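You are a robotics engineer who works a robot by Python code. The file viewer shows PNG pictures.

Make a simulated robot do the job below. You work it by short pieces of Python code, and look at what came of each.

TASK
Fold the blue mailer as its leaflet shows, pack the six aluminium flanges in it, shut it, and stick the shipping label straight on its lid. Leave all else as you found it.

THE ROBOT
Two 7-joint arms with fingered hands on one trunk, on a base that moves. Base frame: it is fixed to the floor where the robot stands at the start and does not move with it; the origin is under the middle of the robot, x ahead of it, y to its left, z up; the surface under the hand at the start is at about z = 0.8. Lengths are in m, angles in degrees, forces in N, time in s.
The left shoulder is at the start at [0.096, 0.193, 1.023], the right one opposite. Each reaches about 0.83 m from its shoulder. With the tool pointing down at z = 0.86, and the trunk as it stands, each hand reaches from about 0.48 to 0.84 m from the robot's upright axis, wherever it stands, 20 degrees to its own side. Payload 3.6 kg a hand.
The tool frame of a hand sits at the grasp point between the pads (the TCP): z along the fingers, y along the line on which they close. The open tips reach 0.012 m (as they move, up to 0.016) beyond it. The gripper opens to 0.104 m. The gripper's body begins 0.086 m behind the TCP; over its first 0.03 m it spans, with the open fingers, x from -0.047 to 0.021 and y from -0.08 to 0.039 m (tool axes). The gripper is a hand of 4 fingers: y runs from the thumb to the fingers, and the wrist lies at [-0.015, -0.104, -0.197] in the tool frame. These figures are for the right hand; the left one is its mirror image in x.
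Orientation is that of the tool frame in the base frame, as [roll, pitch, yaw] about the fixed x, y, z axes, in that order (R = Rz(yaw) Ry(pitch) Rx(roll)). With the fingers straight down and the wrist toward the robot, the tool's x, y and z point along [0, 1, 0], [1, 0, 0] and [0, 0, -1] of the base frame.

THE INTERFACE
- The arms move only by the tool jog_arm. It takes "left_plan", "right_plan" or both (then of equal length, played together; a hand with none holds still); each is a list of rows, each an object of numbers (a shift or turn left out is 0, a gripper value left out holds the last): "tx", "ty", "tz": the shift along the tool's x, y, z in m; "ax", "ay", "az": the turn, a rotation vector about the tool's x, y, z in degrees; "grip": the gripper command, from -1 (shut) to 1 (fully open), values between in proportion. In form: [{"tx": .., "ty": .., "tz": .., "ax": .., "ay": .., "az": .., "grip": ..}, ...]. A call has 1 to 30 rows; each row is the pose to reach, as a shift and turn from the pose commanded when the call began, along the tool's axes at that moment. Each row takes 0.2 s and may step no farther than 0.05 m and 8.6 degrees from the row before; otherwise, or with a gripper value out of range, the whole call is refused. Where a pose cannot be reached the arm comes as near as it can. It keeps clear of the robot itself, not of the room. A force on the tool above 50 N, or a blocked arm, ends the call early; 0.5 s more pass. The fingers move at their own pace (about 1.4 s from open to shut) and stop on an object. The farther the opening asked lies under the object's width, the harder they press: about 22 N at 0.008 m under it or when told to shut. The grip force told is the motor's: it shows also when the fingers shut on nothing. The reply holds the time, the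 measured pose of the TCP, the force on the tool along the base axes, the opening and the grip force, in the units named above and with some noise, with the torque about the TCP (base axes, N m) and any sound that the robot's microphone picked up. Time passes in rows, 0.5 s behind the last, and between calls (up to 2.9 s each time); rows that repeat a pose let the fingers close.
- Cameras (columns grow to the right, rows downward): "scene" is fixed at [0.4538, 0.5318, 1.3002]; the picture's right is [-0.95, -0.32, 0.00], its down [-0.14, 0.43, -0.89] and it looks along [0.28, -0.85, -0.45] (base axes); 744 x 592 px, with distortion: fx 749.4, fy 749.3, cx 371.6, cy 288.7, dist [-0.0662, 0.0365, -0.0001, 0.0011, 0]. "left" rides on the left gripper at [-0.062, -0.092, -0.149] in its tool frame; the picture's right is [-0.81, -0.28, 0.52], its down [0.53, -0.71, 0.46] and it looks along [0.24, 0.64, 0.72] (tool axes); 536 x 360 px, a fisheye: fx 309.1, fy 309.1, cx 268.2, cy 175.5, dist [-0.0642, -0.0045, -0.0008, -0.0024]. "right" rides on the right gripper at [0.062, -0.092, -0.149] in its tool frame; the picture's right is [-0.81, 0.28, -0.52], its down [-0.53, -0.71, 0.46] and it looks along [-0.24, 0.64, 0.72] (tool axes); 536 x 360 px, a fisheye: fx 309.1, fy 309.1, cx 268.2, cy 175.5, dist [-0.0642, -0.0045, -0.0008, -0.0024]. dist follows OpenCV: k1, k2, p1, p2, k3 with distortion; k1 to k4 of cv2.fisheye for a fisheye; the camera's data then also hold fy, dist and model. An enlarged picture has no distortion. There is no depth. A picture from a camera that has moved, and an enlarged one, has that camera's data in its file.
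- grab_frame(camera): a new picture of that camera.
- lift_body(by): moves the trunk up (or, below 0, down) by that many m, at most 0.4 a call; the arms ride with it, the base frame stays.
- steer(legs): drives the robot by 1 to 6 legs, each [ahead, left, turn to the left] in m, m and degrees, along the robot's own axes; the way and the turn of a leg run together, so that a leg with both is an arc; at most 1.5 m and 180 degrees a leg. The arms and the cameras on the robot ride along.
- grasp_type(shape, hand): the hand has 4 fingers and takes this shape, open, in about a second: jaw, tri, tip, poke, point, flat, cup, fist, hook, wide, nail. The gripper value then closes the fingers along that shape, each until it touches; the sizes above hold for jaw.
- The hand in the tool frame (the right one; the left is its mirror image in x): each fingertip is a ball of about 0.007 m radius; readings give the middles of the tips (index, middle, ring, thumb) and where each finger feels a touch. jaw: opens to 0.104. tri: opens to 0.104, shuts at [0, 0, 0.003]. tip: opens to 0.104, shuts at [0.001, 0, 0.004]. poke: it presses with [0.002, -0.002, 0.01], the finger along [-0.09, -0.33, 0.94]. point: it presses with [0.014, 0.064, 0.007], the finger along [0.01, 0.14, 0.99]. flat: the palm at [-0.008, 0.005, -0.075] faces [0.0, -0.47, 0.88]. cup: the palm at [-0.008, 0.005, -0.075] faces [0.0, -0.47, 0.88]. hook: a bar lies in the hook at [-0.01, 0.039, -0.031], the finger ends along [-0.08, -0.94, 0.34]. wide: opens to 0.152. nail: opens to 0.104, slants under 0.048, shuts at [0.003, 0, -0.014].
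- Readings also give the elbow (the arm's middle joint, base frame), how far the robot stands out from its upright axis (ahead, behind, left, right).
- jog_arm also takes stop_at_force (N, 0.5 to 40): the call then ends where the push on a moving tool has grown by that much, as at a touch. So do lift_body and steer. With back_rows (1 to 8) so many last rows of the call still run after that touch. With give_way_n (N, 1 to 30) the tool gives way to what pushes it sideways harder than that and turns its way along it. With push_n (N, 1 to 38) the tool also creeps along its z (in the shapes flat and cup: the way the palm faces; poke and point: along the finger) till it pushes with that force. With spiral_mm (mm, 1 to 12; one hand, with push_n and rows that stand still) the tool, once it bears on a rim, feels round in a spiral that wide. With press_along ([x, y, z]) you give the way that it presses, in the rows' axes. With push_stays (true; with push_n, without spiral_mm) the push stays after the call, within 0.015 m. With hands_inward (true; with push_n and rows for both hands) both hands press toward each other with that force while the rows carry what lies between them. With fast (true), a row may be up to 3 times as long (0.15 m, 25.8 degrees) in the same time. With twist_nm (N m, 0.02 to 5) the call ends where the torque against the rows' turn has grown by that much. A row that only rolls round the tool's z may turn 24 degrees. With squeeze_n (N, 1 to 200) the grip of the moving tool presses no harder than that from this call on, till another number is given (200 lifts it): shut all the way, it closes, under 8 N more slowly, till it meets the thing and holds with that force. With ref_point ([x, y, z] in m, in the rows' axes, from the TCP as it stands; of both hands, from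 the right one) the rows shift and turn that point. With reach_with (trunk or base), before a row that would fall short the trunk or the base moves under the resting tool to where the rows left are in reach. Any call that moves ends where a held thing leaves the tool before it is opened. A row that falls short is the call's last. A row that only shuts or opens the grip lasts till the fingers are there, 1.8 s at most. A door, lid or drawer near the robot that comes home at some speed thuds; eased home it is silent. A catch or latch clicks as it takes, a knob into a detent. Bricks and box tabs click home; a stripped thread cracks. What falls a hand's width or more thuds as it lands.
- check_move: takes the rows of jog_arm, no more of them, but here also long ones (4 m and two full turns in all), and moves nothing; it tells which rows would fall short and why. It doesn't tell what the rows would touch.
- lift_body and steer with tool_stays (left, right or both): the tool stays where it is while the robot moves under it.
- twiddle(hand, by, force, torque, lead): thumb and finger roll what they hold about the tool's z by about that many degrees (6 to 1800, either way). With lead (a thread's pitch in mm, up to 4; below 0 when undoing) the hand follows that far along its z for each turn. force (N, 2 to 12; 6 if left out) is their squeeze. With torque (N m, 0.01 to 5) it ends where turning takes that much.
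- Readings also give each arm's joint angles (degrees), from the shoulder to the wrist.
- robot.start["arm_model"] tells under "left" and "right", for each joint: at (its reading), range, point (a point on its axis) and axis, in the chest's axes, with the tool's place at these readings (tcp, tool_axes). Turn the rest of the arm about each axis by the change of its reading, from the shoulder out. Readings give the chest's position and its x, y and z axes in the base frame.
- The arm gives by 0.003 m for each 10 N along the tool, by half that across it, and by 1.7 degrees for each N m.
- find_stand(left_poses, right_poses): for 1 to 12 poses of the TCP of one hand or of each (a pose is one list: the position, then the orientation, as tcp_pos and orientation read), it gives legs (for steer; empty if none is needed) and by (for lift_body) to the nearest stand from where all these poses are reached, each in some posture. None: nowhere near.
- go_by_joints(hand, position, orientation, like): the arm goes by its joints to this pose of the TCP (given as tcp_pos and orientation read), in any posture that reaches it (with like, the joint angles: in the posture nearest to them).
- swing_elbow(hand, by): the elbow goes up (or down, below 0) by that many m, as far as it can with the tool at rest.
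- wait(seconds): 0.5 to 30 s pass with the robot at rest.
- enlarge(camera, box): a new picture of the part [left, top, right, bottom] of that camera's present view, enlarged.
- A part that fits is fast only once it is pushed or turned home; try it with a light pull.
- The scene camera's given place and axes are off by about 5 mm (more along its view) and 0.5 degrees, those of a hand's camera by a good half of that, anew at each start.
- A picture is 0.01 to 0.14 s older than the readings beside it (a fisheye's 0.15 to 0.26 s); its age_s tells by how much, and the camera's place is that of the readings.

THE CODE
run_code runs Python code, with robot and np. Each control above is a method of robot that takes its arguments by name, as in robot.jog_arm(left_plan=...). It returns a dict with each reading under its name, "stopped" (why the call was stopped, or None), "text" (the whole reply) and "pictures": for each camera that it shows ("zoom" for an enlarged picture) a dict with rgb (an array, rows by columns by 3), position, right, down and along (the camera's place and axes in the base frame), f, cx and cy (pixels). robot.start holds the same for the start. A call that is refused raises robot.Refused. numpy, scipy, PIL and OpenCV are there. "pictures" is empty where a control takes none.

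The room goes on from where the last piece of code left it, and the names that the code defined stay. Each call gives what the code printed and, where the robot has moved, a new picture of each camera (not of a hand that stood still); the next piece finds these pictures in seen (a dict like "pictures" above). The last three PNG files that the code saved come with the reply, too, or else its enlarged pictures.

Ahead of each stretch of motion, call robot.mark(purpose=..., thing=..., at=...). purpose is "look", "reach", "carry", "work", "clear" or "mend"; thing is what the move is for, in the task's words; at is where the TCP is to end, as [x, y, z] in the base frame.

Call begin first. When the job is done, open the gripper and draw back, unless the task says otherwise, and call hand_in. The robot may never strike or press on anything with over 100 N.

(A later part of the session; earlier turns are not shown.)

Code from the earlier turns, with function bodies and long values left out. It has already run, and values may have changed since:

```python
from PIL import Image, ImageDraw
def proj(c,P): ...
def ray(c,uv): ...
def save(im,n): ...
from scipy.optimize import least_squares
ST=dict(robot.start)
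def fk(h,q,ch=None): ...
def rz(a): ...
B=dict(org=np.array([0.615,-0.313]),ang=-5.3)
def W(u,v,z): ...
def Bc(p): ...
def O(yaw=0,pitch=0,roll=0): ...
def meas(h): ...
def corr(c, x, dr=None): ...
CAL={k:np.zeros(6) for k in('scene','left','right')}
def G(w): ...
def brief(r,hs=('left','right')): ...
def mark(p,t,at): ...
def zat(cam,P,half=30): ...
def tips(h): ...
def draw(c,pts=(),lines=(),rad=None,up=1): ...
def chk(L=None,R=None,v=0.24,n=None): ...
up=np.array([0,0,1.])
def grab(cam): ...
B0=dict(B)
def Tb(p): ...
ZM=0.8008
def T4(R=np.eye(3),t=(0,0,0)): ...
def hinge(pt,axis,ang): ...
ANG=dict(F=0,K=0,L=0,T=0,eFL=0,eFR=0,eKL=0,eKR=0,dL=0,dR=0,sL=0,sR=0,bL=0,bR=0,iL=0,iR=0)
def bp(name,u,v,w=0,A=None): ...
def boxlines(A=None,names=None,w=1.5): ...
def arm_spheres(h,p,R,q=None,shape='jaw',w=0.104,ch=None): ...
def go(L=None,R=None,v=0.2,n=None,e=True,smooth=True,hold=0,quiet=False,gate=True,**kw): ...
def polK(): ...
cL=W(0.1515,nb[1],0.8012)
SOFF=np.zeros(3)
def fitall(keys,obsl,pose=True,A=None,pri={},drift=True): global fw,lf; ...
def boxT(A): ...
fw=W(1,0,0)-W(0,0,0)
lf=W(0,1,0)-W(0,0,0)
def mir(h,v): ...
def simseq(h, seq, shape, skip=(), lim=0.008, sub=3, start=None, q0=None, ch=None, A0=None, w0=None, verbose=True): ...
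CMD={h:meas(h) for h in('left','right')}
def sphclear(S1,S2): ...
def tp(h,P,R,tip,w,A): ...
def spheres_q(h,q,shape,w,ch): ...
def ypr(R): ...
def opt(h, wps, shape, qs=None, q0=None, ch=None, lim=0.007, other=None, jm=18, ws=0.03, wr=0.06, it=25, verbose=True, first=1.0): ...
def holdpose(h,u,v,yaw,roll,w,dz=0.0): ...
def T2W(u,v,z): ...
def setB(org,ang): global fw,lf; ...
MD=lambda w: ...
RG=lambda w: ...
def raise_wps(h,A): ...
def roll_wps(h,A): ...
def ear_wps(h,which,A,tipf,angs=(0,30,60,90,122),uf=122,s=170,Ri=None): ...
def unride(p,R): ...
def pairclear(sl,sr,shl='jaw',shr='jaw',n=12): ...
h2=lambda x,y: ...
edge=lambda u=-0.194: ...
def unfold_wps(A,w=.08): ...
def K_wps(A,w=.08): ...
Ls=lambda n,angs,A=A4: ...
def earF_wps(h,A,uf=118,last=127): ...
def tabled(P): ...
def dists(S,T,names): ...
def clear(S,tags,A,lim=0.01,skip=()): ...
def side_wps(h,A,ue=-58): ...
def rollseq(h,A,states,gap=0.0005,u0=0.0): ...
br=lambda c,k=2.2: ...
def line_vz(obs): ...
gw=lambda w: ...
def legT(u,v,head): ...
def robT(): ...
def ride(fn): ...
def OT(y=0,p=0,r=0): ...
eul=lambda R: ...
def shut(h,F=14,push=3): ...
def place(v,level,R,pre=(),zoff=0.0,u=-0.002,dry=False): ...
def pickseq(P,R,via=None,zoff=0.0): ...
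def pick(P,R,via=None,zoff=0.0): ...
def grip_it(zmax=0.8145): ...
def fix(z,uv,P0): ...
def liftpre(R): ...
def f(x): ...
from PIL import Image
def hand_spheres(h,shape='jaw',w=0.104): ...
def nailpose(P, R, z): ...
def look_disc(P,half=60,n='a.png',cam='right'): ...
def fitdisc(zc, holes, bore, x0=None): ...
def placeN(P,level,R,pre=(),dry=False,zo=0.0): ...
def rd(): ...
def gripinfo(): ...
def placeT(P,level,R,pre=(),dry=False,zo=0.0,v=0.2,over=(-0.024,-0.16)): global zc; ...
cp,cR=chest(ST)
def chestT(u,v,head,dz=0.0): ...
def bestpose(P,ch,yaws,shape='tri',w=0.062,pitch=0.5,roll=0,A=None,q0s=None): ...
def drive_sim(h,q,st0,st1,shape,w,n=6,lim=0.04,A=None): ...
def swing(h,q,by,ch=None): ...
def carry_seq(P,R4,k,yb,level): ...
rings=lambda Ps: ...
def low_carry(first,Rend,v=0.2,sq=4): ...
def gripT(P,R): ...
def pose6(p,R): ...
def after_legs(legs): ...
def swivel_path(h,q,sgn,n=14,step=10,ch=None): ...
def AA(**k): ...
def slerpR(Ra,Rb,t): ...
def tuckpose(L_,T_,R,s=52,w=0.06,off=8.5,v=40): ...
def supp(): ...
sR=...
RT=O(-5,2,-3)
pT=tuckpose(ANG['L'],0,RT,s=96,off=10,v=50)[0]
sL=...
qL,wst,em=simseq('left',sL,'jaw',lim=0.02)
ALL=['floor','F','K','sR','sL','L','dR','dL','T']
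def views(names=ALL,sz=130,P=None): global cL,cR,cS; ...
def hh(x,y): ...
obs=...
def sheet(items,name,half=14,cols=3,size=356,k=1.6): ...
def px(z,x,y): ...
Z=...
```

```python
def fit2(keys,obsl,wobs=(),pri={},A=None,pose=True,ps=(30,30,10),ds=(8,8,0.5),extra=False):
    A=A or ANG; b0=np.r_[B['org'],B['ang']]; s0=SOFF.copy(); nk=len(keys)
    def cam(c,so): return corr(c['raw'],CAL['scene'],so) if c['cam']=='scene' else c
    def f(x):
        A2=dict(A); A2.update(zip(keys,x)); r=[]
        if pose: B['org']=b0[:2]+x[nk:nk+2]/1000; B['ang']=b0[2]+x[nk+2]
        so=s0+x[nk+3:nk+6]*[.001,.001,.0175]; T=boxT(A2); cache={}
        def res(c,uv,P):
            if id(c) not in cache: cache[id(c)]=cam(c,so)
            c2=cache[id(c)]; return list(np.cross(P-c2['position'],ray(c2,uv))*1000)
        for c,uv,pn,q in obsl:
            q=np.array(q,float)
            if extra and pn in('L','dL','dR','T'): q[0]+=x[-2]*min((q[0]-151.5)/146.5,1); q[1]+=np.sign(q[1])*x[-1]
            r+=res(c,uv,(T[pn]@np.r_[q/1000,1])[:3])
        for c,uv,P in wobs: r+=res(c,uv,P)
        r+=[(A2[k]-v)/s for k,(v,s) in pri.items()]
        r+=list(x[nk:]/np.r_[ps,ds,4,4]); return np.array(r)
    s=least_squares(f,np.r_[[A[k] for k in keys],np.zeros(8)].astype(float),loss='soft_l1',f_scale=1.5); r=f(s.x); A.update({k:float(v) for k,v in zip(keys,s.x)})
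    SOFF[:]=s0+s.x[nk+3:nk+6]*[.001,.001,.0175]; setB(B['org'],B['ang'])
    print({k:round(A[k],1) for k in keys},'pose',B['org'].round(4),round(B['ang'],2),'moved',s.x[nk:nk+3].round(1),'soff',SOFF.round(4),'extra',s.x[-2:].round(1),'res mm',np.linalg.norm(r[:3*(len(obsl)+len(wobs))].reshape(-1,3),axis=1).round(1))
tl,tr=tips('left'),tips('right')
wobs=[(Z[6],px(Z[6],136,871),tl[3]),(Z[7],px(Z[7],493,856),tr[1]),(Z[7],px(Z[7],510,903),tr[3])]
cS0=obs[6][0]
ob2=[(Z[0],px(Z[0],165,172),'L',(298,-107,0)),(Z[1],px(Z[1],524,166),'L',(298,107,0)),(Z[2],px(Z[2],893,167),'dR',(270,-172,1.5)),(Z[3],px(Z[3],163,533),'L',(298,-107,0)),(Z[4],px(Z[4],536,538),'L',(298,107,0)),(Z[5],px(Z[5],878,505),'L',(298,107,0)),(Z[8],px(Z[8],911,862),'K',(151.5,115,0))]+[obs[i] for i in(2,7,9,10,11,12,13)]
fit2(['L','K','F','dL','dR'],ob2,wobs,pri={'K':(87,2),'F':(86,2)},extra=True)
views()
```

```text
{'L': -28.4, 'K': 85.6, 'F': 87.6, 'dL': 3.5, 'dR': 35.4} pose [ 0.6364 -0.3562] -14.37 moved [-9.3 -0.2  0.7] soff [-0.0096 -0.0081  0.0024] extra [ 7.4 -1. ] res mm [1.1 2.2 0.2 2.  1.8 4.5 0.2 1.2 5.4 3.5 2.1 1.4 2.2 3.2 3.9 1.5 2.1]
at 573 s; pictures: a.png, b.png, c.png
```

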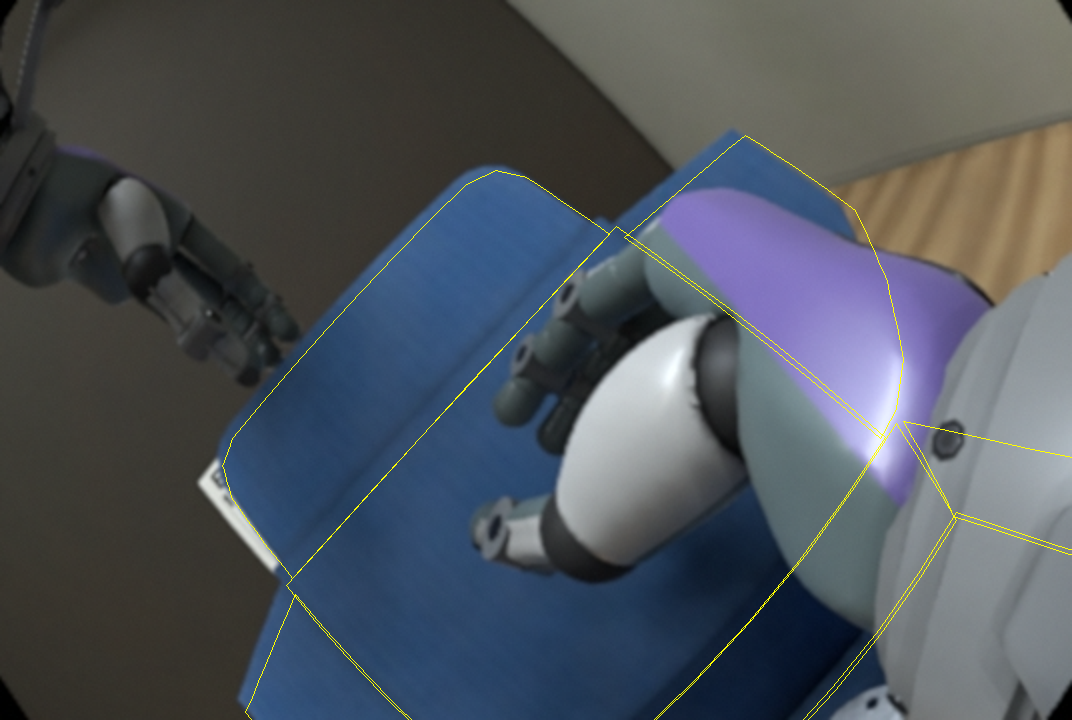

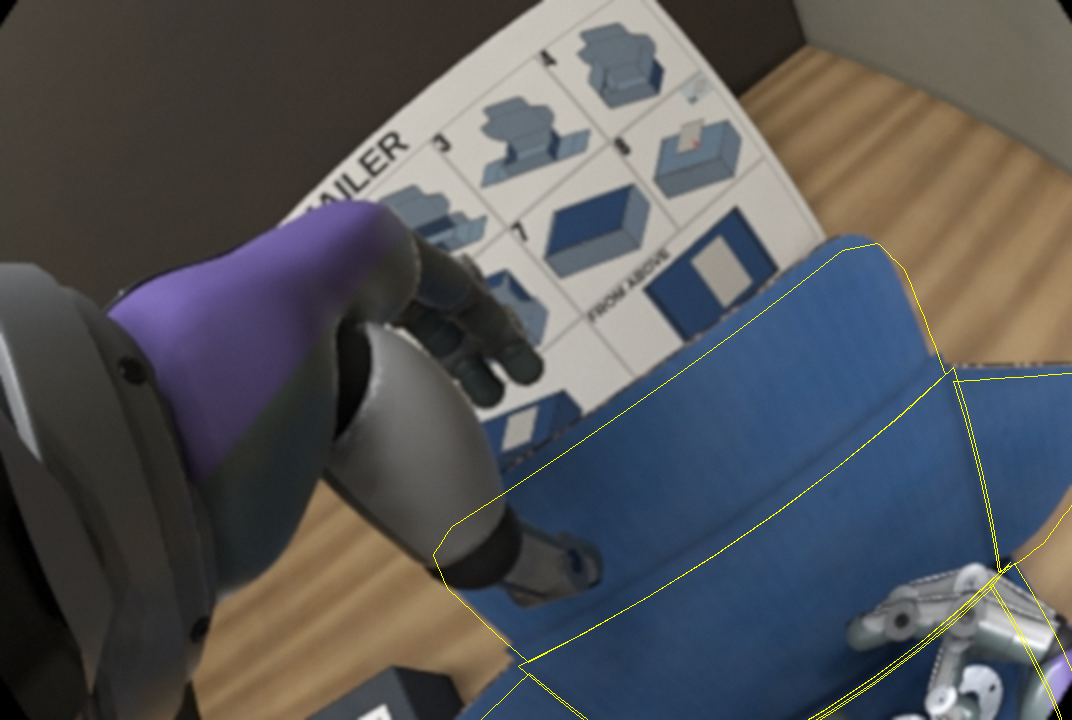

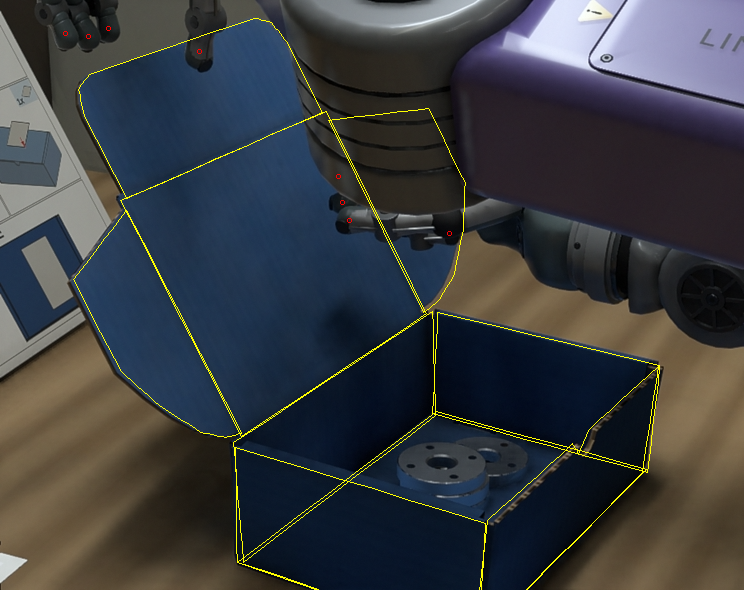

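```python
def boxT(A):
    T={'floor':T4(rz(B['ang']),[B['org'][0],B['org'][1],ZM])}
    T['F']=T['floor']@hinge((-76,0),(0,1,0),A['F']); T['K']=T['floor']@hinge((76,0),(0,-1,0),A['K'])
    T['L']=T['K']@hinge((151.5,0),(0,-1,0),A['L'])@T4(np.eye(3),[A.get('ext',0)/1000,0,0]); T['T']=T['L']@hinge((298,0),(0,-1,0),A['T'])
    for n,s in(('L',1),('R',-1)):
        T['eF'+n]=T['F']@hinge((0,s*115),(s,0,0),A['eF'+n]); T['eK'+n]=T['K']@hinge((0,s*115),(s,0,0),A['eK'+n])
        T['d'+n]=T['L']@hinge((0,s*106),(s,0,0),A['d'+n])
        T['s'+n]=T['floor']@hinge((0,s*118.5),(s,0,0),A['s'+n]); T['b'+n]=T['s'+n]@hinge((0,s*193),(s,0,0),A['b'+n]); T['i'+n]=T['b'+n]@hinge((0,s*200),(s,0,0),A['i'+n])
    return T
ANG['ext']=5.0
fit2(['L','dL','dR'],[o for o in ob2 if o[0]['cam']!='scene'],ps=(2,2,0.5))
pm=tips('right')[1]
from scipy.optimize import brentq
def lidat(P,off=8.5): return brentq(lambda L_:(np.linalg.inv(boxT(AA(L=L_))['L'])@np.r_[P,1])[2]*1000-off,-45,80)
Ls=lidat(pm); print('lid meets finger at L',Ls,'lean',ANG['K']+Ls-90,'finger at',(np.linalg.inv(boxT(AA(L=Ls))['L'])@np.r_[pm,1])[:3]*1000)
s2=[tuckpose(ANG['L'],0,RT,off=27,s=72,v=50),tuckpose(-24,0,RT,off=19,s=56,v=50)]+[tuckpose(L_,T_,RT,v=50,off=o) for L_,T_,o in((Ls,4,13),(Ls-1,20,10),(Ls-2,40,8.5),(Ls-2,60,8.5),(Ls-1,80,8.5),(Ls,100,8.5))]
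simseq('left',s2,'jaw',lim=0.008,w0=0.06)
for x in s2: print((Bc(x[0]+x[1]@mir('left',MD(0.06)))*1000).round(0))
Sr=arm_spheres('right',*meas('right'),np.array(ST['right_joint angles']),'tri',0.024); print(clear(*Sr,AA(L=Ls,T=102),0.02))
print([round(1000*sphclear(arm_spheres('left',x[0],x[1],None,'jaw',0.06)[0],Sr[0])) for x in s2])
```

```text
{'L': -27.0, 'dL': 3.3, 'dR': 33.3} pose [ 0.6422 -0.3567] -14.45 moved [ 5.8 -0.5 -0.1] soff [-0.0096 -0.0081  0.0024] extra [0. 0.] res mm [0.9 1.7 0.7 1.9 1.1 0.3]
lid meets finger at L -4.4627236067161276 lean -8.847710307149015 finger at [245.7883 -21.1361   8.5   ]
left ikerr 0.0000 [114, 13, -64, 113, 53, -104, 71] {'index/T': (-1, 4.0), 'middle/T': (-1, 5.0), 'ring/T': (2, 4.7)}
[ 221.   50. 1053.]
[ 197.   50. 1050.]
[ 122.   50. 1076.]
[ 108.   50. 1078.]
[  92.   50. 1074.]
[  77.   50. 1065.]
[  62.   50. 1051.]
[  53.   50. 1033.]
{'index/L': 4, 'middle/L': 0, 'index/T': 5, 'palm/T': 9}
[91, 78, 90, 88, 84, 77, 64, 48]
at 573 s; pictures: none, as the robot has not moved
```

```python
s2=[tuckpose(ANG['L'],0,RT,off=25,s=72,v=50),tuckpose(-24,0,RT,off=19,s=54,v=50),tuckpose(-14,2,RT,off=16,s=53,v=50)]+[tuckpose(L_,T_,RT,v=50,off=o) for L_,T_,o in((Ls,6,13),(Ls+1,22,10),(Ls+1,40,8.5),(Ls+1,55,8.5))]
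mark('work','blue mailer',tuckpose(Ls,100,RT,v=50)[0])
r=go(L=[x[:2] for x in s2],v=0.09); brief(r,['right']); print(r.get('left_touch'),r.get('right_touch'))
ANG.update(L=Ls+1,T=55); views()
```

```text
L uvz [  31.2   43.3 1070.7] ypr [-5.4  2.3 -2.9] F [ 2.1 -0.1  1.2] w 0.0598 gf 0.1 q [124, 14, -68, 107, 61, -98, 71] elb [-0.12  0.34  1.16]
  t | 576.0 | left_touch: [[-0.0077, 0.0334, 0.0053], -, -, -] | right_touch: [[0.013, 0.017, 0.0128], -, -, -] | left joints allow a turn about the tool's z of: [150.0, -120.0]
R uvz [ 73.2  -6.5 982.1] ypr [-52.5   8.3  83.1] F [-2.4  0.6  0.2] w 0.0222 gf 0.0 q [22, -10, -8, 136, -25, -39, 88] elb [-0.39 -0.08  0.82]
  t | 576.0 | left_touch: [[-0.0077, 0.0334, 0.0053], -, -, -] | right_touch: [[0.013, 0.017, 0.0128], -, -, -] | left joints allow a turn about the tool's z of: [150.0, -120.0]
[[-0.0077, 0.0334, 0.0053], None, None, None] [[0.013, 0.017, 0.0128], None, None, None]
at 576 s; pictures: scene, left, a.png, b.png, c.png
```

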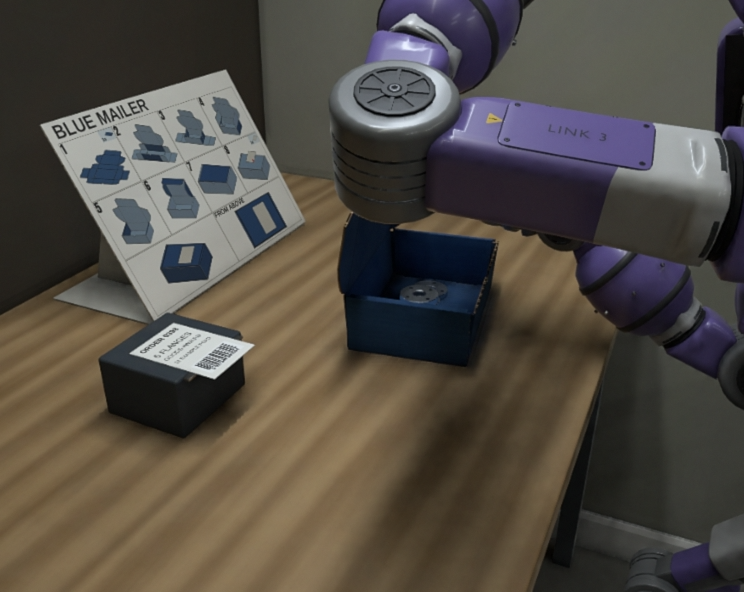

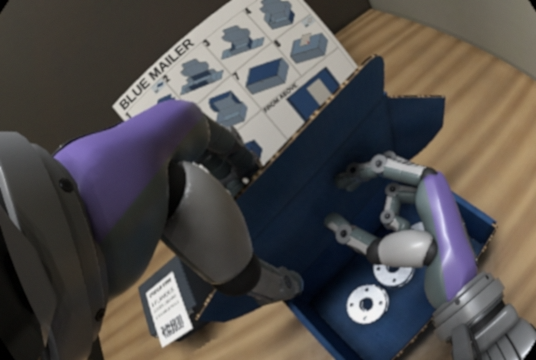

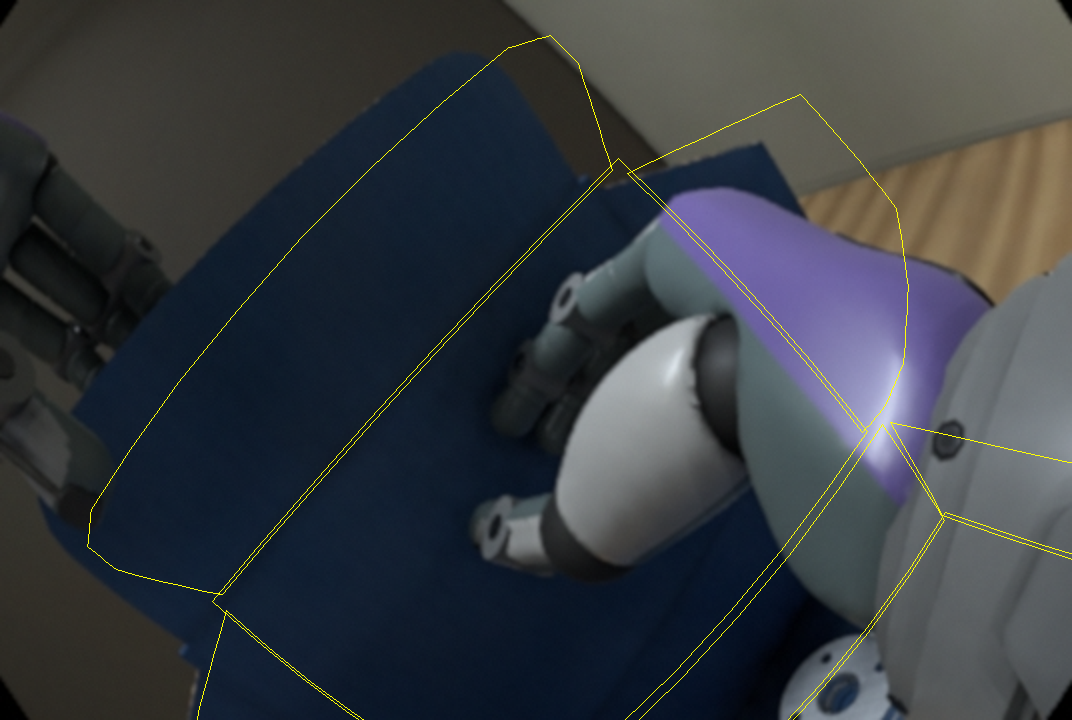

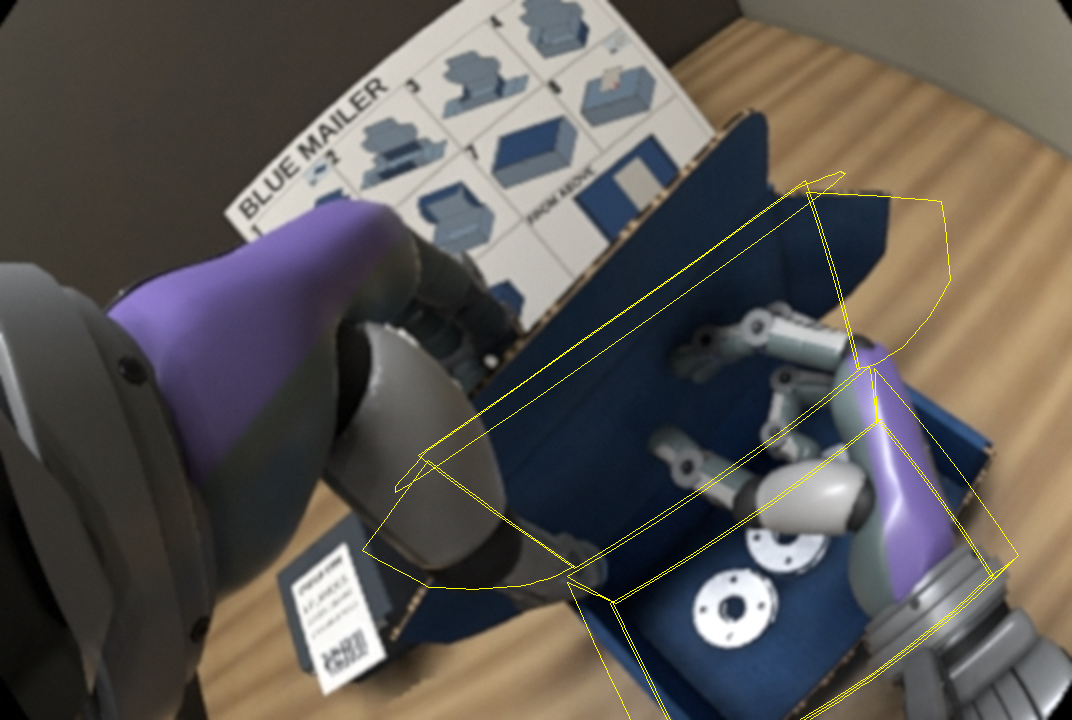

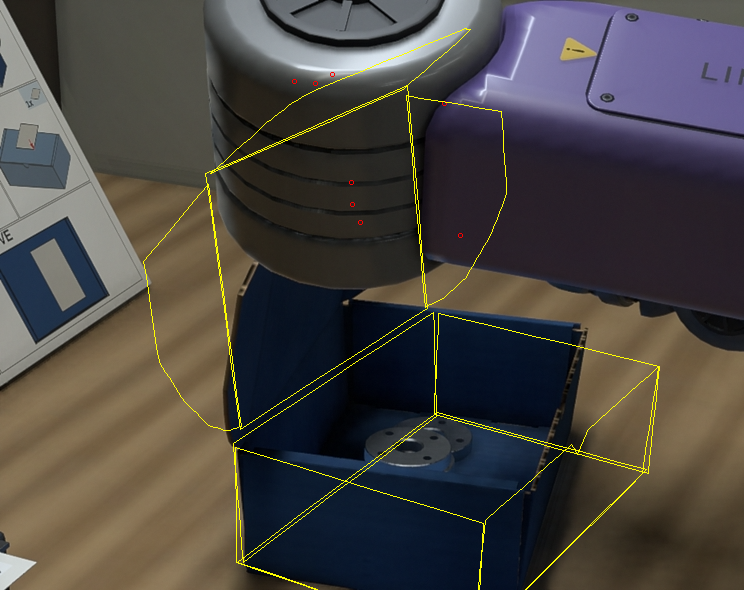

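```python
ob=[(cR,hh(582,178),'L',(298,-107,0)),(cR,hh(182,650),'L',(298,107,0)),(cR,hh(762,143),'dR',(270,-172,0)),(cR,hh(472,53),'T',(363,-96,0)),
(cL,hh(773,188),'L',(298,-107,0)),(cL,hh(889,193),'dR',(270,-172,0)),(cL,hh(395,640),'dL',(270,172,0)),(cL,hh(992,447),'F',(-151,-115,0)),(cL,hh(757,112),'T',(363,-96,0)),
(cS,(527,488),'F',(-151,115,0)),(cS,(586,327),'F',(-151,-115,0)),(cS,(345,302),'K',(151.5,-115,0)),(cS,(246,572),'floor',(77.5,120,-1.5))]
B_prev=(B['org'].copy(),B['ang'])
fit2(['L','T','dL','dR','K'],ob,pri={'K':(86,2)},ps=(40,40,20),ds=(1,1,0.1))
views()
def inpanel(P,n): return ((np.linalg.inv(boxT(ANG)[n])@np.r_[P,1])[:3]*1000).round(1)
print('R tips in lid',[inpanel(P,'L') for P in tips('right')[[0,1,3]]]); print('L tips in tuck',[inpanel(P,'T') for P in tips('left')]); print(Tb(np.r_[B['org'],0]),B['ang']-B0['ang'])
```

```text
{'L': 12.5, 'T': 13.6, 'dL': 4.3, 'dR': 43.0, 'K': 85.2} pose [ 0.6666 -0.3757] 2.04 moved [ 24.5 -18.9  16.5] soff [-0.0089 -0.0065  0.002 ] extra [0. 0.] res mm [3.3 4.1 1.4 1.1 6.9 2.3 3.  1.8 6.6 1.4 0.9 1.2 1.6]
R tips in lid [array([264.5, -18.3,  13.2]), array([249. , -26. ,  14.5]), array([254.2,  12.6,  28.7])]
L tips in tuck [array([341.2,  32.6,  -5.6]), array([337.8,  48.1,  -9.6]), array([339.5,  63.7, -17.6]), array([364.8,  65.6,  59.5])]
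[ 0.0545 -0.0568  0.    ] 7.3736784653692835
at 576 s; pictures: a.png, b.png, c.png
```

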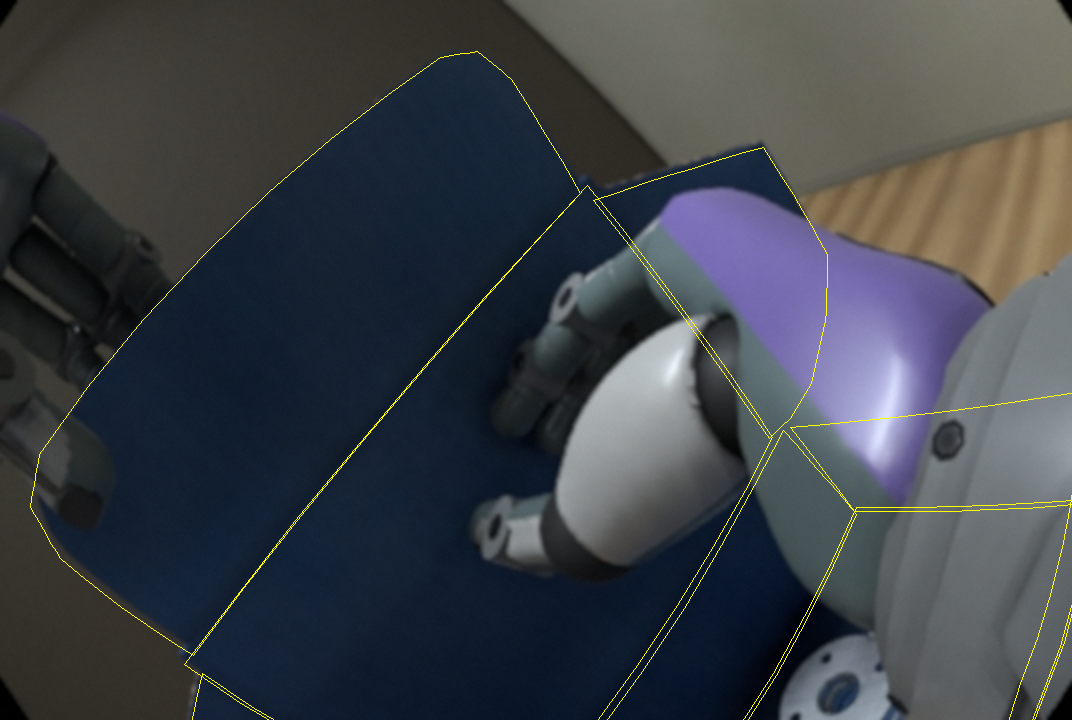

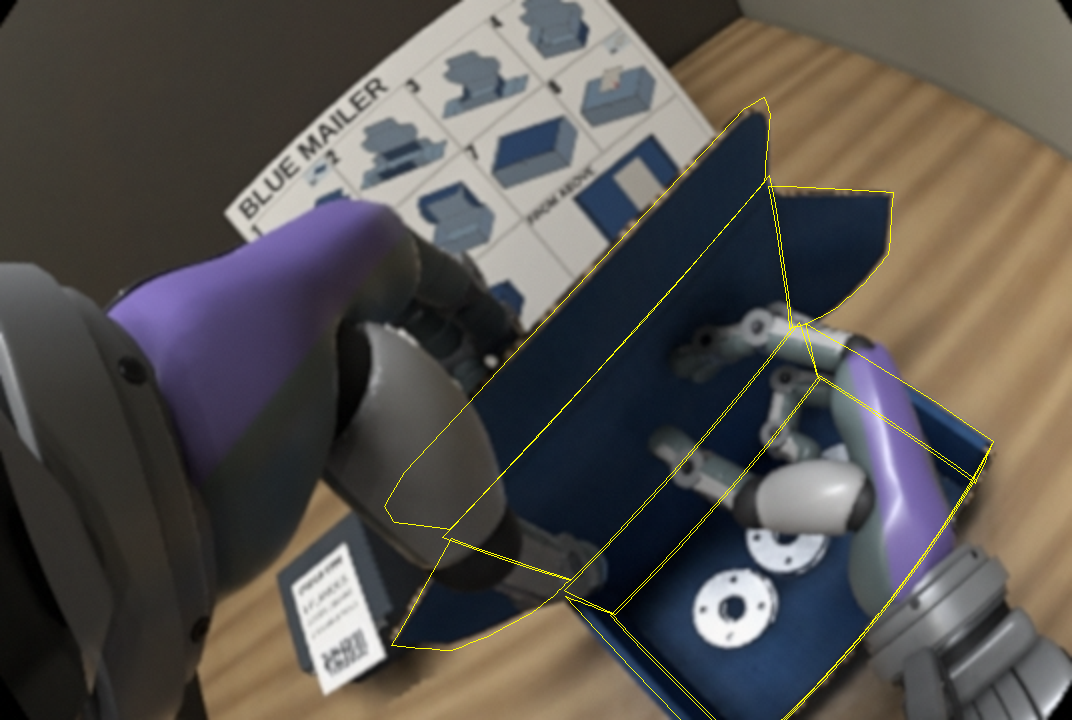

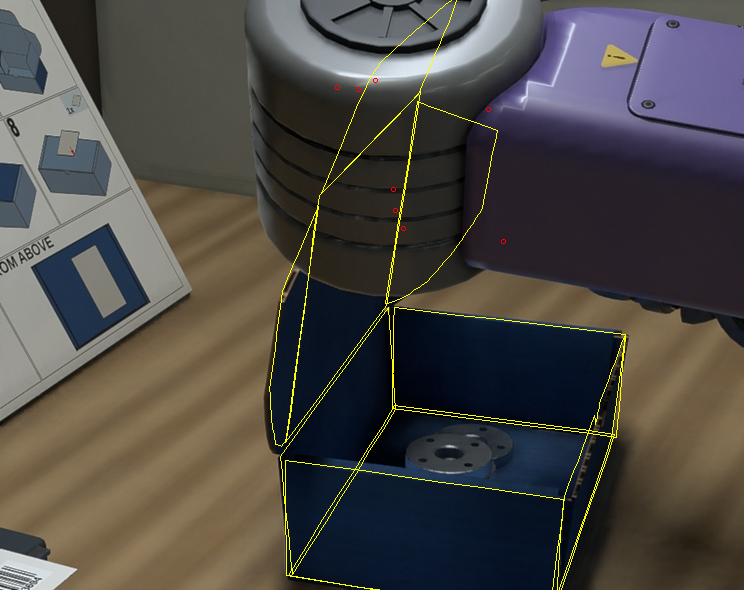

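```python
# in the frame of the right arm the lid lies at its fingertip: use that for the offsets
tR=tips('right')[0]; qR_=inpanel(tR,'L'); print(qR_, ypr(meas('right')[1]).round(0), ypr(meas('left')[1]).round(0))
IXt=np.array(ST['right_fingertips'][0]); IL=np.array(ST['left_fingertips'][0])
for RS2 in(O(-55,0,85),O(-58,-5,88)):
    L2=ANG['L']-3
    P=bp('L',298-50,38,qR_[2]-1.5,AA(L=L2)); ps=P-RS2@IXt; p0,R0=CMD['right']
    sR=[(p0-fw*0.014,R0,0.024,ANG),(ps-fw*0.016-lf*0.008,RS2,0.024,ANG),(ps,RS2,0.024,AA(L=L2))]
    q,wst,em=simseq('right',sR,'tri',lim=0.02,w0=0.024)
    S,t=arm_spheres('right',ps,RS2,q,'tri',0.024); print('    ',clear(S,t,AA(L=L2+2,T=102),0.02),Bc(fk('right',q)[2][3]).round(2)); chk(R=[x[:2] for x in sR])
    RT=CMD['left'][1]
    def tk(L_,T_,s,R,off=7.0): A=AA(L=L_,T=T_); return (bp('T',298+s,33,-off,A)-R@IL,R,0.06,A)
    s2=[tk(L2+2,T_,s_,RT) for T_,s_ in((28,45),(45,47),(62,48),(80,48),(100,48))]
    simseq('left',s2,'jaw',lim=0.008,w0=0.06); print([round(1000*sphclear(arm_spheres('left',x[0],x[1],None,'jaw',0.06)[0],S)) for x in s2])
```

```text
[264.5 -18.3  13.2] [-69.   8.  83.] [-22.   2.  -3.]
right ikerr 0.0000 [24, -2, -12, 135, -9, -42, 91] {'index/L': (1, 3.0), 'middle/L': (3, 3.0)}
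     {'index/L': -3, 'middle/L': 0, 'index/T': 6, 'thumb/T': 18, 'palm/T': 4} [-0.42  0.01  0.82]
['every row is in reach']
left ikerr 0.0000 [119, 14, -72, 116, 57, -99, 79] {'index/T': (-3, 0.3), 'middle/T': (-4, 5.0), 'ring/T': (-3, 5.0)}
[75, 63, 52, 45, 32]
right ikerr 0.0000 [22, -8, -11, 134, -12, -42, 93] {'index/L': (1, 3.0), 'middle/L': (4, 3.0)}
     {'index/L': -2, 'middle/L': 1, 'thumb/L': 20, 'index/T': 10, 'thumb/T': 17, 'palm/T': 10} [-0.42  0.05  0.82]
['every row is in reach']
left ikerr 0.0000 [119, 14, -72, 116, 57, -99, 79] {'index/T': (-3, 0.3), 'middle/T': (-4, 5.0), 'ring/T': (-3, 5.0)}
[73, 61, 51, 41, 28]
at 576 s; pictures: scene
```

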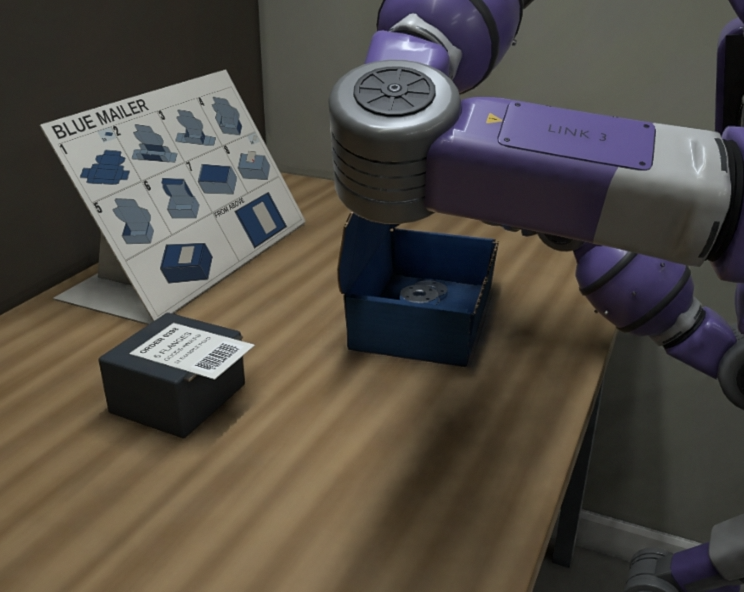

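```python
mark('mend','blue mailer',ps)
r=go(R=[x[:2] for x in sR],v=0.08); print(r.get('right_touch'),r.get('left_touch'))
mark('work','blue mailer',s2[-1][0])
r=go(L=[x[:2] for x in s2[:3]],v=0.05); brief(r,['right'])
ANG.update(L=L2+2,T=62); views()
```

```text
R uvz [ 49.8  52.4 971.7] ypr [-58.   -4.9  87.9] F [-3.9 -1.3 -0.2] w 0.0236 gf 0.0 q [26, 5, -19, 135, -23, -46, 113] elb [-0.41 -0.02  0.82]
  t | 578.6 | left_touch: [[-0.0087, 0.0355, 0.0061], -, -, -] | right_touch: [[0.0132, 0.0168, 0.0103], -, -, -] | right joints allow a turn about the tool's z of: [110.0, -300.0]
[[0.0132, 0.0168, 0.0103], None, None, None] [[-0.0087, 0.0355, 0.0061], None, None, None]
L uvz [  -8.1   54.9 1055.6] ypr [-21.6   2.6  -3. ] F [5.1 0.9 3.6] w 0.0602 gf 0.1 q [122, 14, -68, 113, 60, -101, 77] elb [-0.05  0.38  1.14]
  t | 580.1 | left_touch: [[-0.0059, 0.0339, 0.0065], [0.0073, 0.0359, 0.0114], -, -] | right_touch: [[0.0127, 0.0183, 0.0115], -, -, -] | left joints allow a turn about the tool's z of: [190.0, -130.0]
R uvz [ 48.6  49.7 971. ] ypr [-58.   -5.   87.7] F [-7.5 -1.6 -4.1] w 0.0234 gf 0.1 q [26, 5, -19, 135, -23, -46, 113] elb [-0.41 -0.02  0.82]
  t | 580.1 | left_touch: [[-0.0059, 0.0339, 0.0065], [0.0073, 0.0359, 0.0114], -, -] | right_touch: [[0.0127, 0.0183, 0.0115], -, -, -] | left joints allow a turn about the tool's z of: [190.0, -130.0]
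at 580 s; pictures: scene, right, left, a.png, b.png, c.png
```

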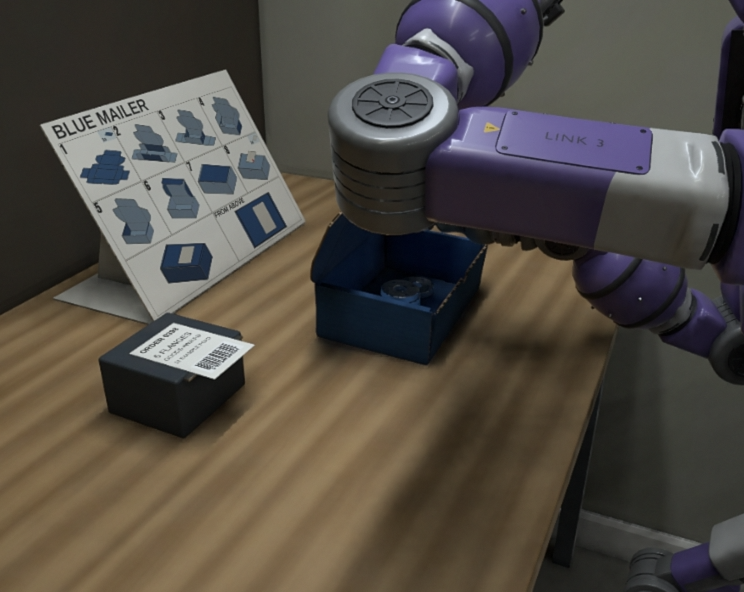

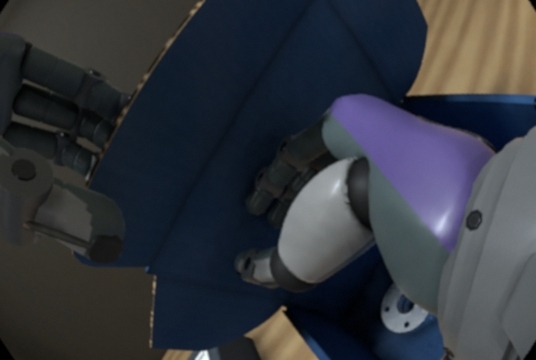

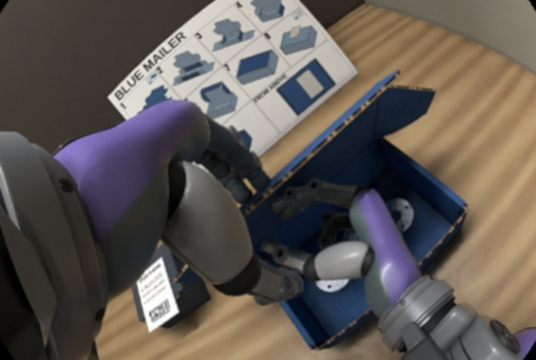

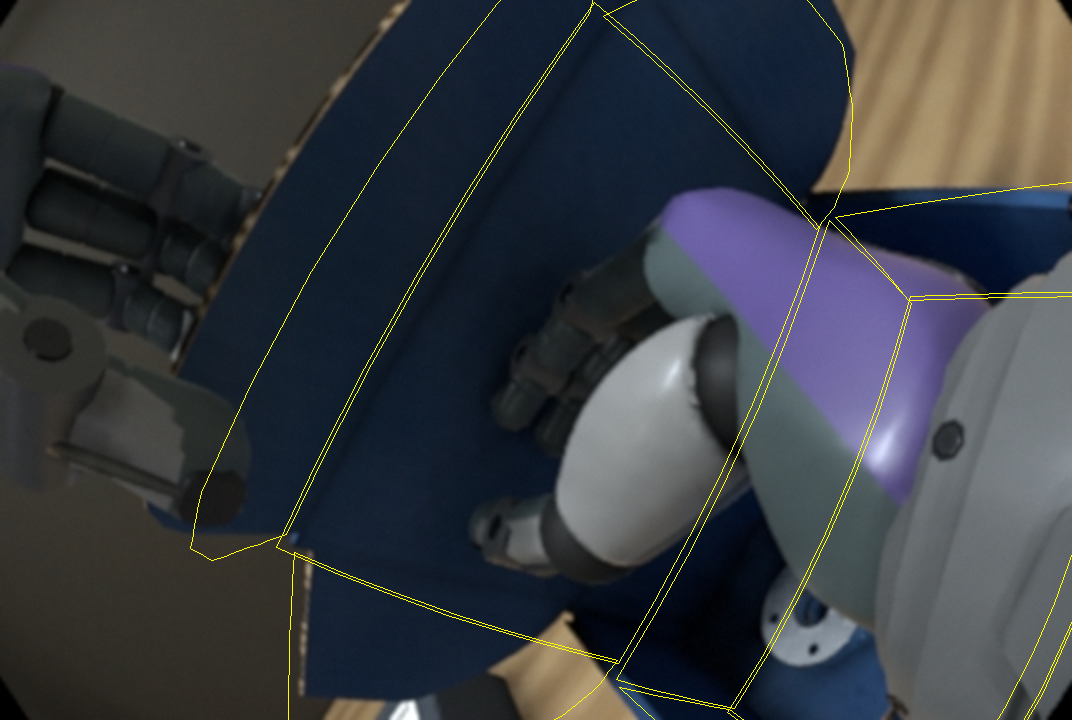

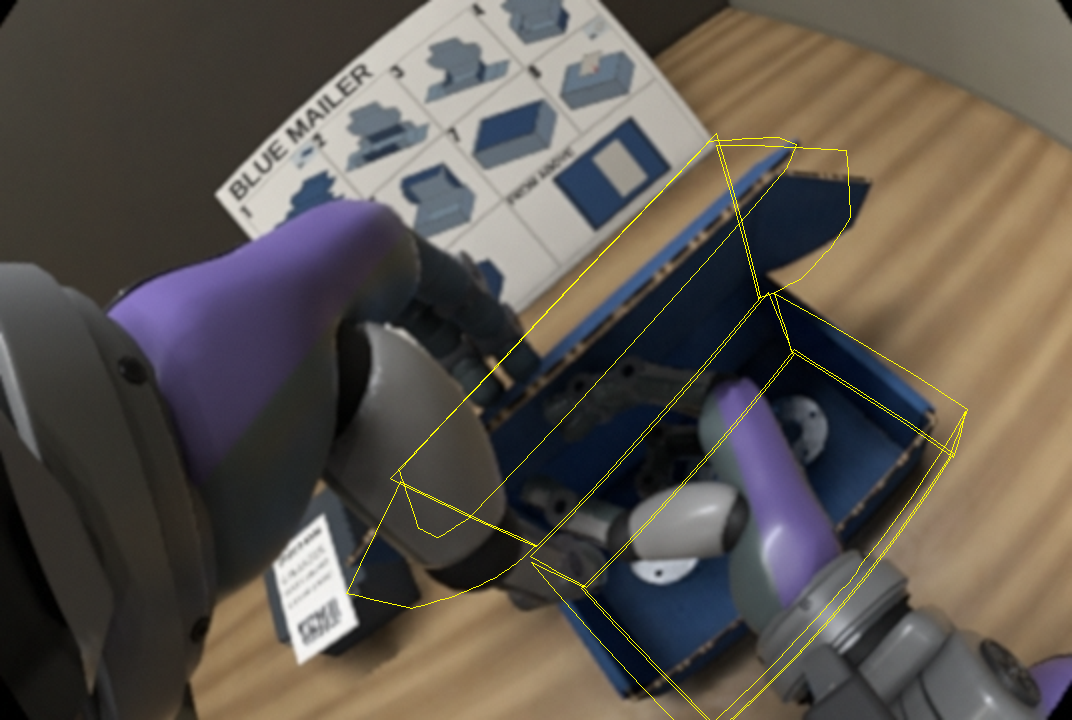

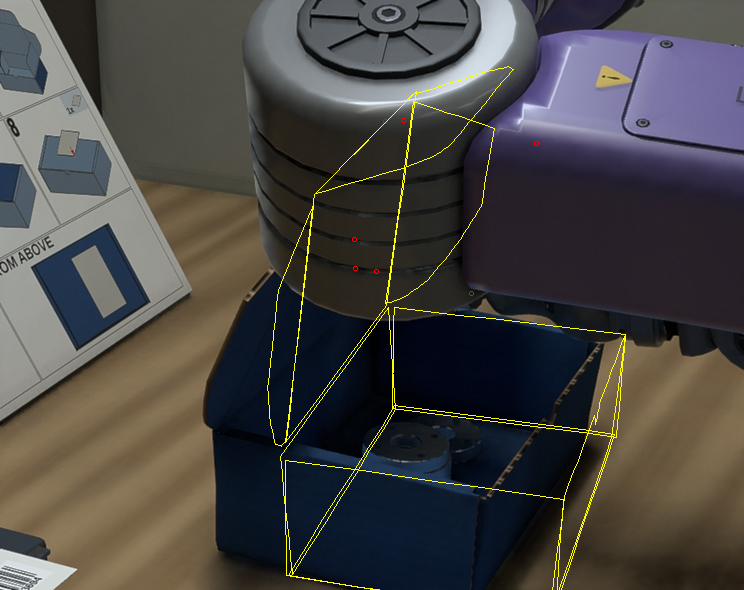

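```python
ob=[(cR,hh(293,538),'L',(298,107,0)),(cR,hh(301,695),'dL',(270,172,0)),(cR,hh(567,614),'K',(151.5,115,0)),(cR,hh(812,190),'K',(151.5,-115,0)),(cR,hh(152,518),'T',(363,96,0)),
(cL,hh(868,182),'dR',(270,-172,0)),(cL,hh(797,142),'T',(363,-96,0)),(cL,hh(932,416),'F',(-151,-115,0)),(cL,hh(628,697),'F',(-151,115,0)),(cL,hh(766,276),'K',(151.5,-115,0)),
(cS,(478,500),'F',(-151,115,0)),(cS,(599,345),'F',(-151,-115,0)),(cS,(214,429),'K',(151.5,115,0)),(cS,(217,549),'floor',(77.5,120,-1.5)),(cS,(237,299),'dL',(270,172,0))]
ANG.update(L=22,T=35)
fit2(['L','T','dL','dR','K','F'],ob,pri={'K':(86,2),'F':(87,2)},ps=(40,40,20),ds=(1,1,0.1))
views()
print('R tips in lid',[inpanel(P,'L') for P in tips('right')[[0,1,3]]]); print('L tips in tuck',[inpanel(P,'T') for P in tips('left')]); print(Tb(np.r_[B['org'],0]),B['ang']-B0['ang'], ypr(meas('right')[1]).round(0), ypr(meas('left')[1]).round(0))
```

```text
{'L': 20.2, 'T': 34.6, 'dL': 7.3, 'dR': 41.2, 'K': 88.3, 'F': 87.6} pose [ 0.6979 -0.3722] -5.82 moved [31.2  3.5 -7.9] soff [-0.0081 -0.0061  0.0022] extra [0. 0.] res mm [ 1.9  2.8  8.9 11.3  2.6  2.   0.9  2.3  0.7  4.   2.9  3.   5.4  6.8  1.4]
R tips in lid [array([259.4,  36.7,  17.6]), array([242.9,  36.6,  23.7]), array([263.1,  66.5,  44.1])]
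L tips in tuck [array([351.3,  31.5,  -2.8]), array([347. ,  47.4,  -4. ]), array([346.5,  64.2,  -9. ]), array([408. ,  54.5,  43. ])]
[ 0.0852 -0.0504  0.    ] -0.48362793909810353 [-50.  -5.  88.] [-14.   3.  -3.]
at 580 s; pictures: a.png, b.png, c.png
```

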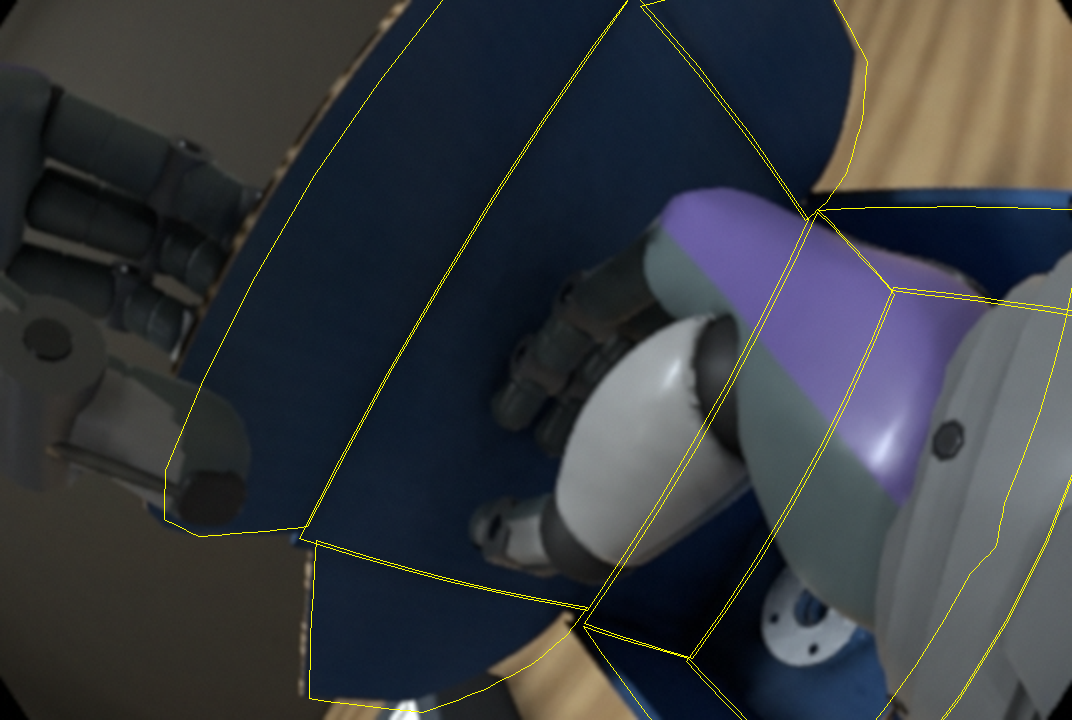

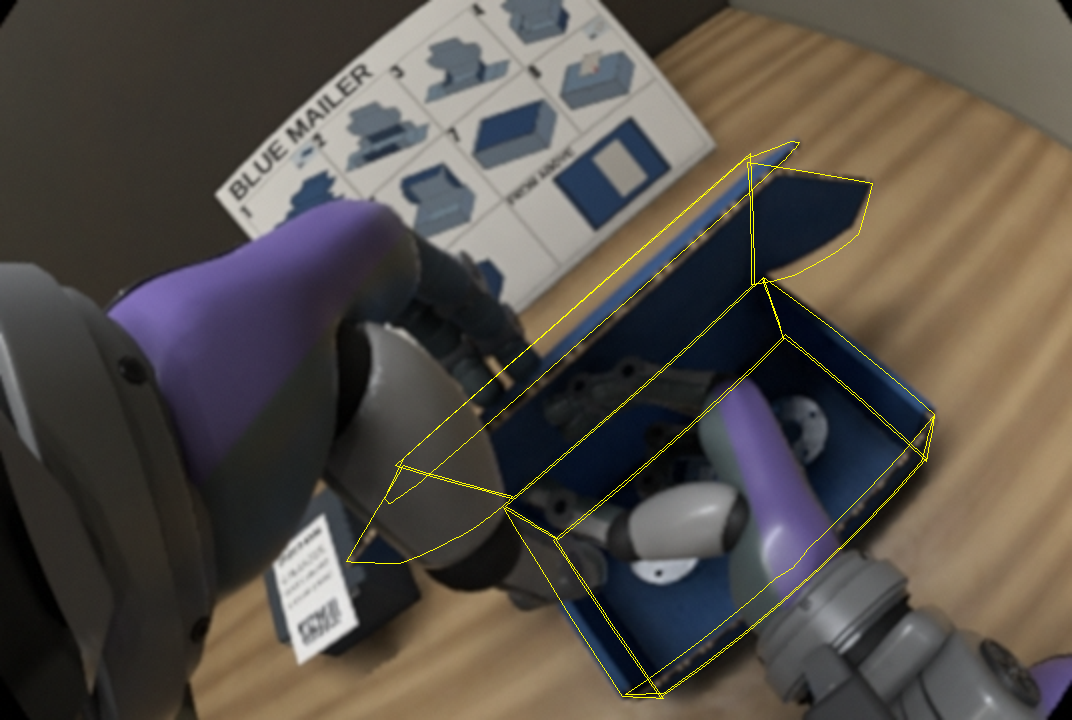

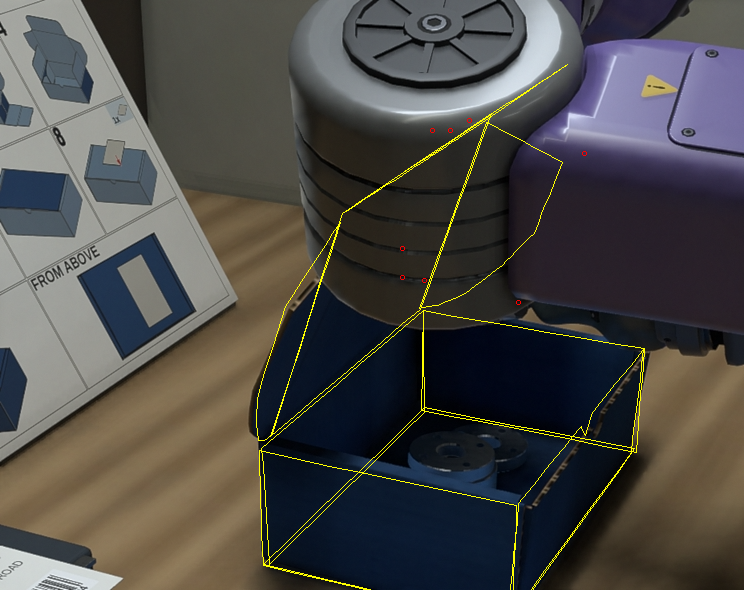

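```python
pl0,Rl0=CMD['left']; Mb=tips('left')[1].copy(); pm,Rm_=meas('left'); print('cmd-meas',((pl0-pm)*1000).round(1))
MDl=lambda w:mir('left',MD(w))
RP=O(0,38,0)
sA=[]
for t in(0.33,0.66,1.0):
    R=slerpR(Rl0,RP,t); w=0.06+(0.016-0.06)*t; sA.append((Mb+(pl0-pm)*0.5-R@MDl(w),R,w,ANG))
pP=Mb-RP@MDl(0.002)
q,wst,em=simseq('left',sA+[(pP,RP,0.003,ANG)],'jaw',lim=0.006,w0=0.06)
Sr=arm_spheres('right',*meas('right'),np.array(ST['right_joint angles']),'tri',0.024)[0]
print([round(1000*sphclear(arm_spheres('left',x[0],x[1],None,'jaw',x[2])[0],Sr)) for x in sA])
PC=np.array([0.003,0,0.003]); Pp=pP+RP@PC; print('pinch in tuck',inpanel(Pp,'T'))
Hg=bp('K',151.5,0); d_=Bc(Pp)-Bc(Hg); print('r',np.hypot(d_[0],d_[2]),'alpha',np.degrees(np.arctan2(-d_[0],d_[2])))
vP=inpanel(Pp,'T')[1]; sP=inpanel(Pp,'T')[0]-298
def pinchpose(lean,T_,pitch,yaw=0):
    A=AA(L=lean+90-ANG['K'],T=T_); R=O(yaw,pitch,0); return (bp('T',298+sP,vP,0,A)-R@PC,R,0.003,A)
sB=[pinchpose(8,33,32),pinchpose(-4,42,30),pinchpose(-14,62,36),pinchpose(-21,82,46),pinchpose(-26,102,58)]
q2,wst,em=simseq('left',sB,'jaw',lim=0.008,start=(pP,RP),q0=q,w0=0.003,skip=(('index','T'),('middle','T'),('ring','T'),('thumb','T')))
for x in sB: d_=Bc(x[0]+x[1]@PC)-Bc(Hg); print(Bc(x[0]).round(3),'r %.3f alpha %.0f'%(np.hypot(d_[0],d_[2]),np.degrees(np.arctan2(-d_[0],d_[2]))),round(1000*sphclear(arm_spheres('left',x[0],x[1],None,'jaw',x[2])[0],Sr)))
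```

```text
cmd-meas [-2.4 -2.  -2.6]
left ikerr 0.0000 [131, 6, -96, 122, 27, -111, 106] {'index/T': (-8, 0.3), 'middle/T': (-8, 0.3), 'ring/T': (-6, 2.7), 'thumb/T': (1, 4.0)}
[42, 38, 21]
pinch in tuck [350.5  39.4   4.3]
r 0.19514124819830908 alpha 28.350491196346905
left ikerr 0.0000 [125, 6, -111, 104, -3, -99, 110] {}
[0.021 0.036 1.068] r 0.198 alpha 16 70
[0.055 0.036 1.071] r 0.194 alpha 6 76
[0.074 0.036 1.061] r 0.182 alpha 1 68
[0.085 0.036 1.045] r 0.167 alpha -3 31
[0.091 0.036 1.027] r 0.150 alpha -6 9
at 580 s; pictures: none, as the robot has not moved
```

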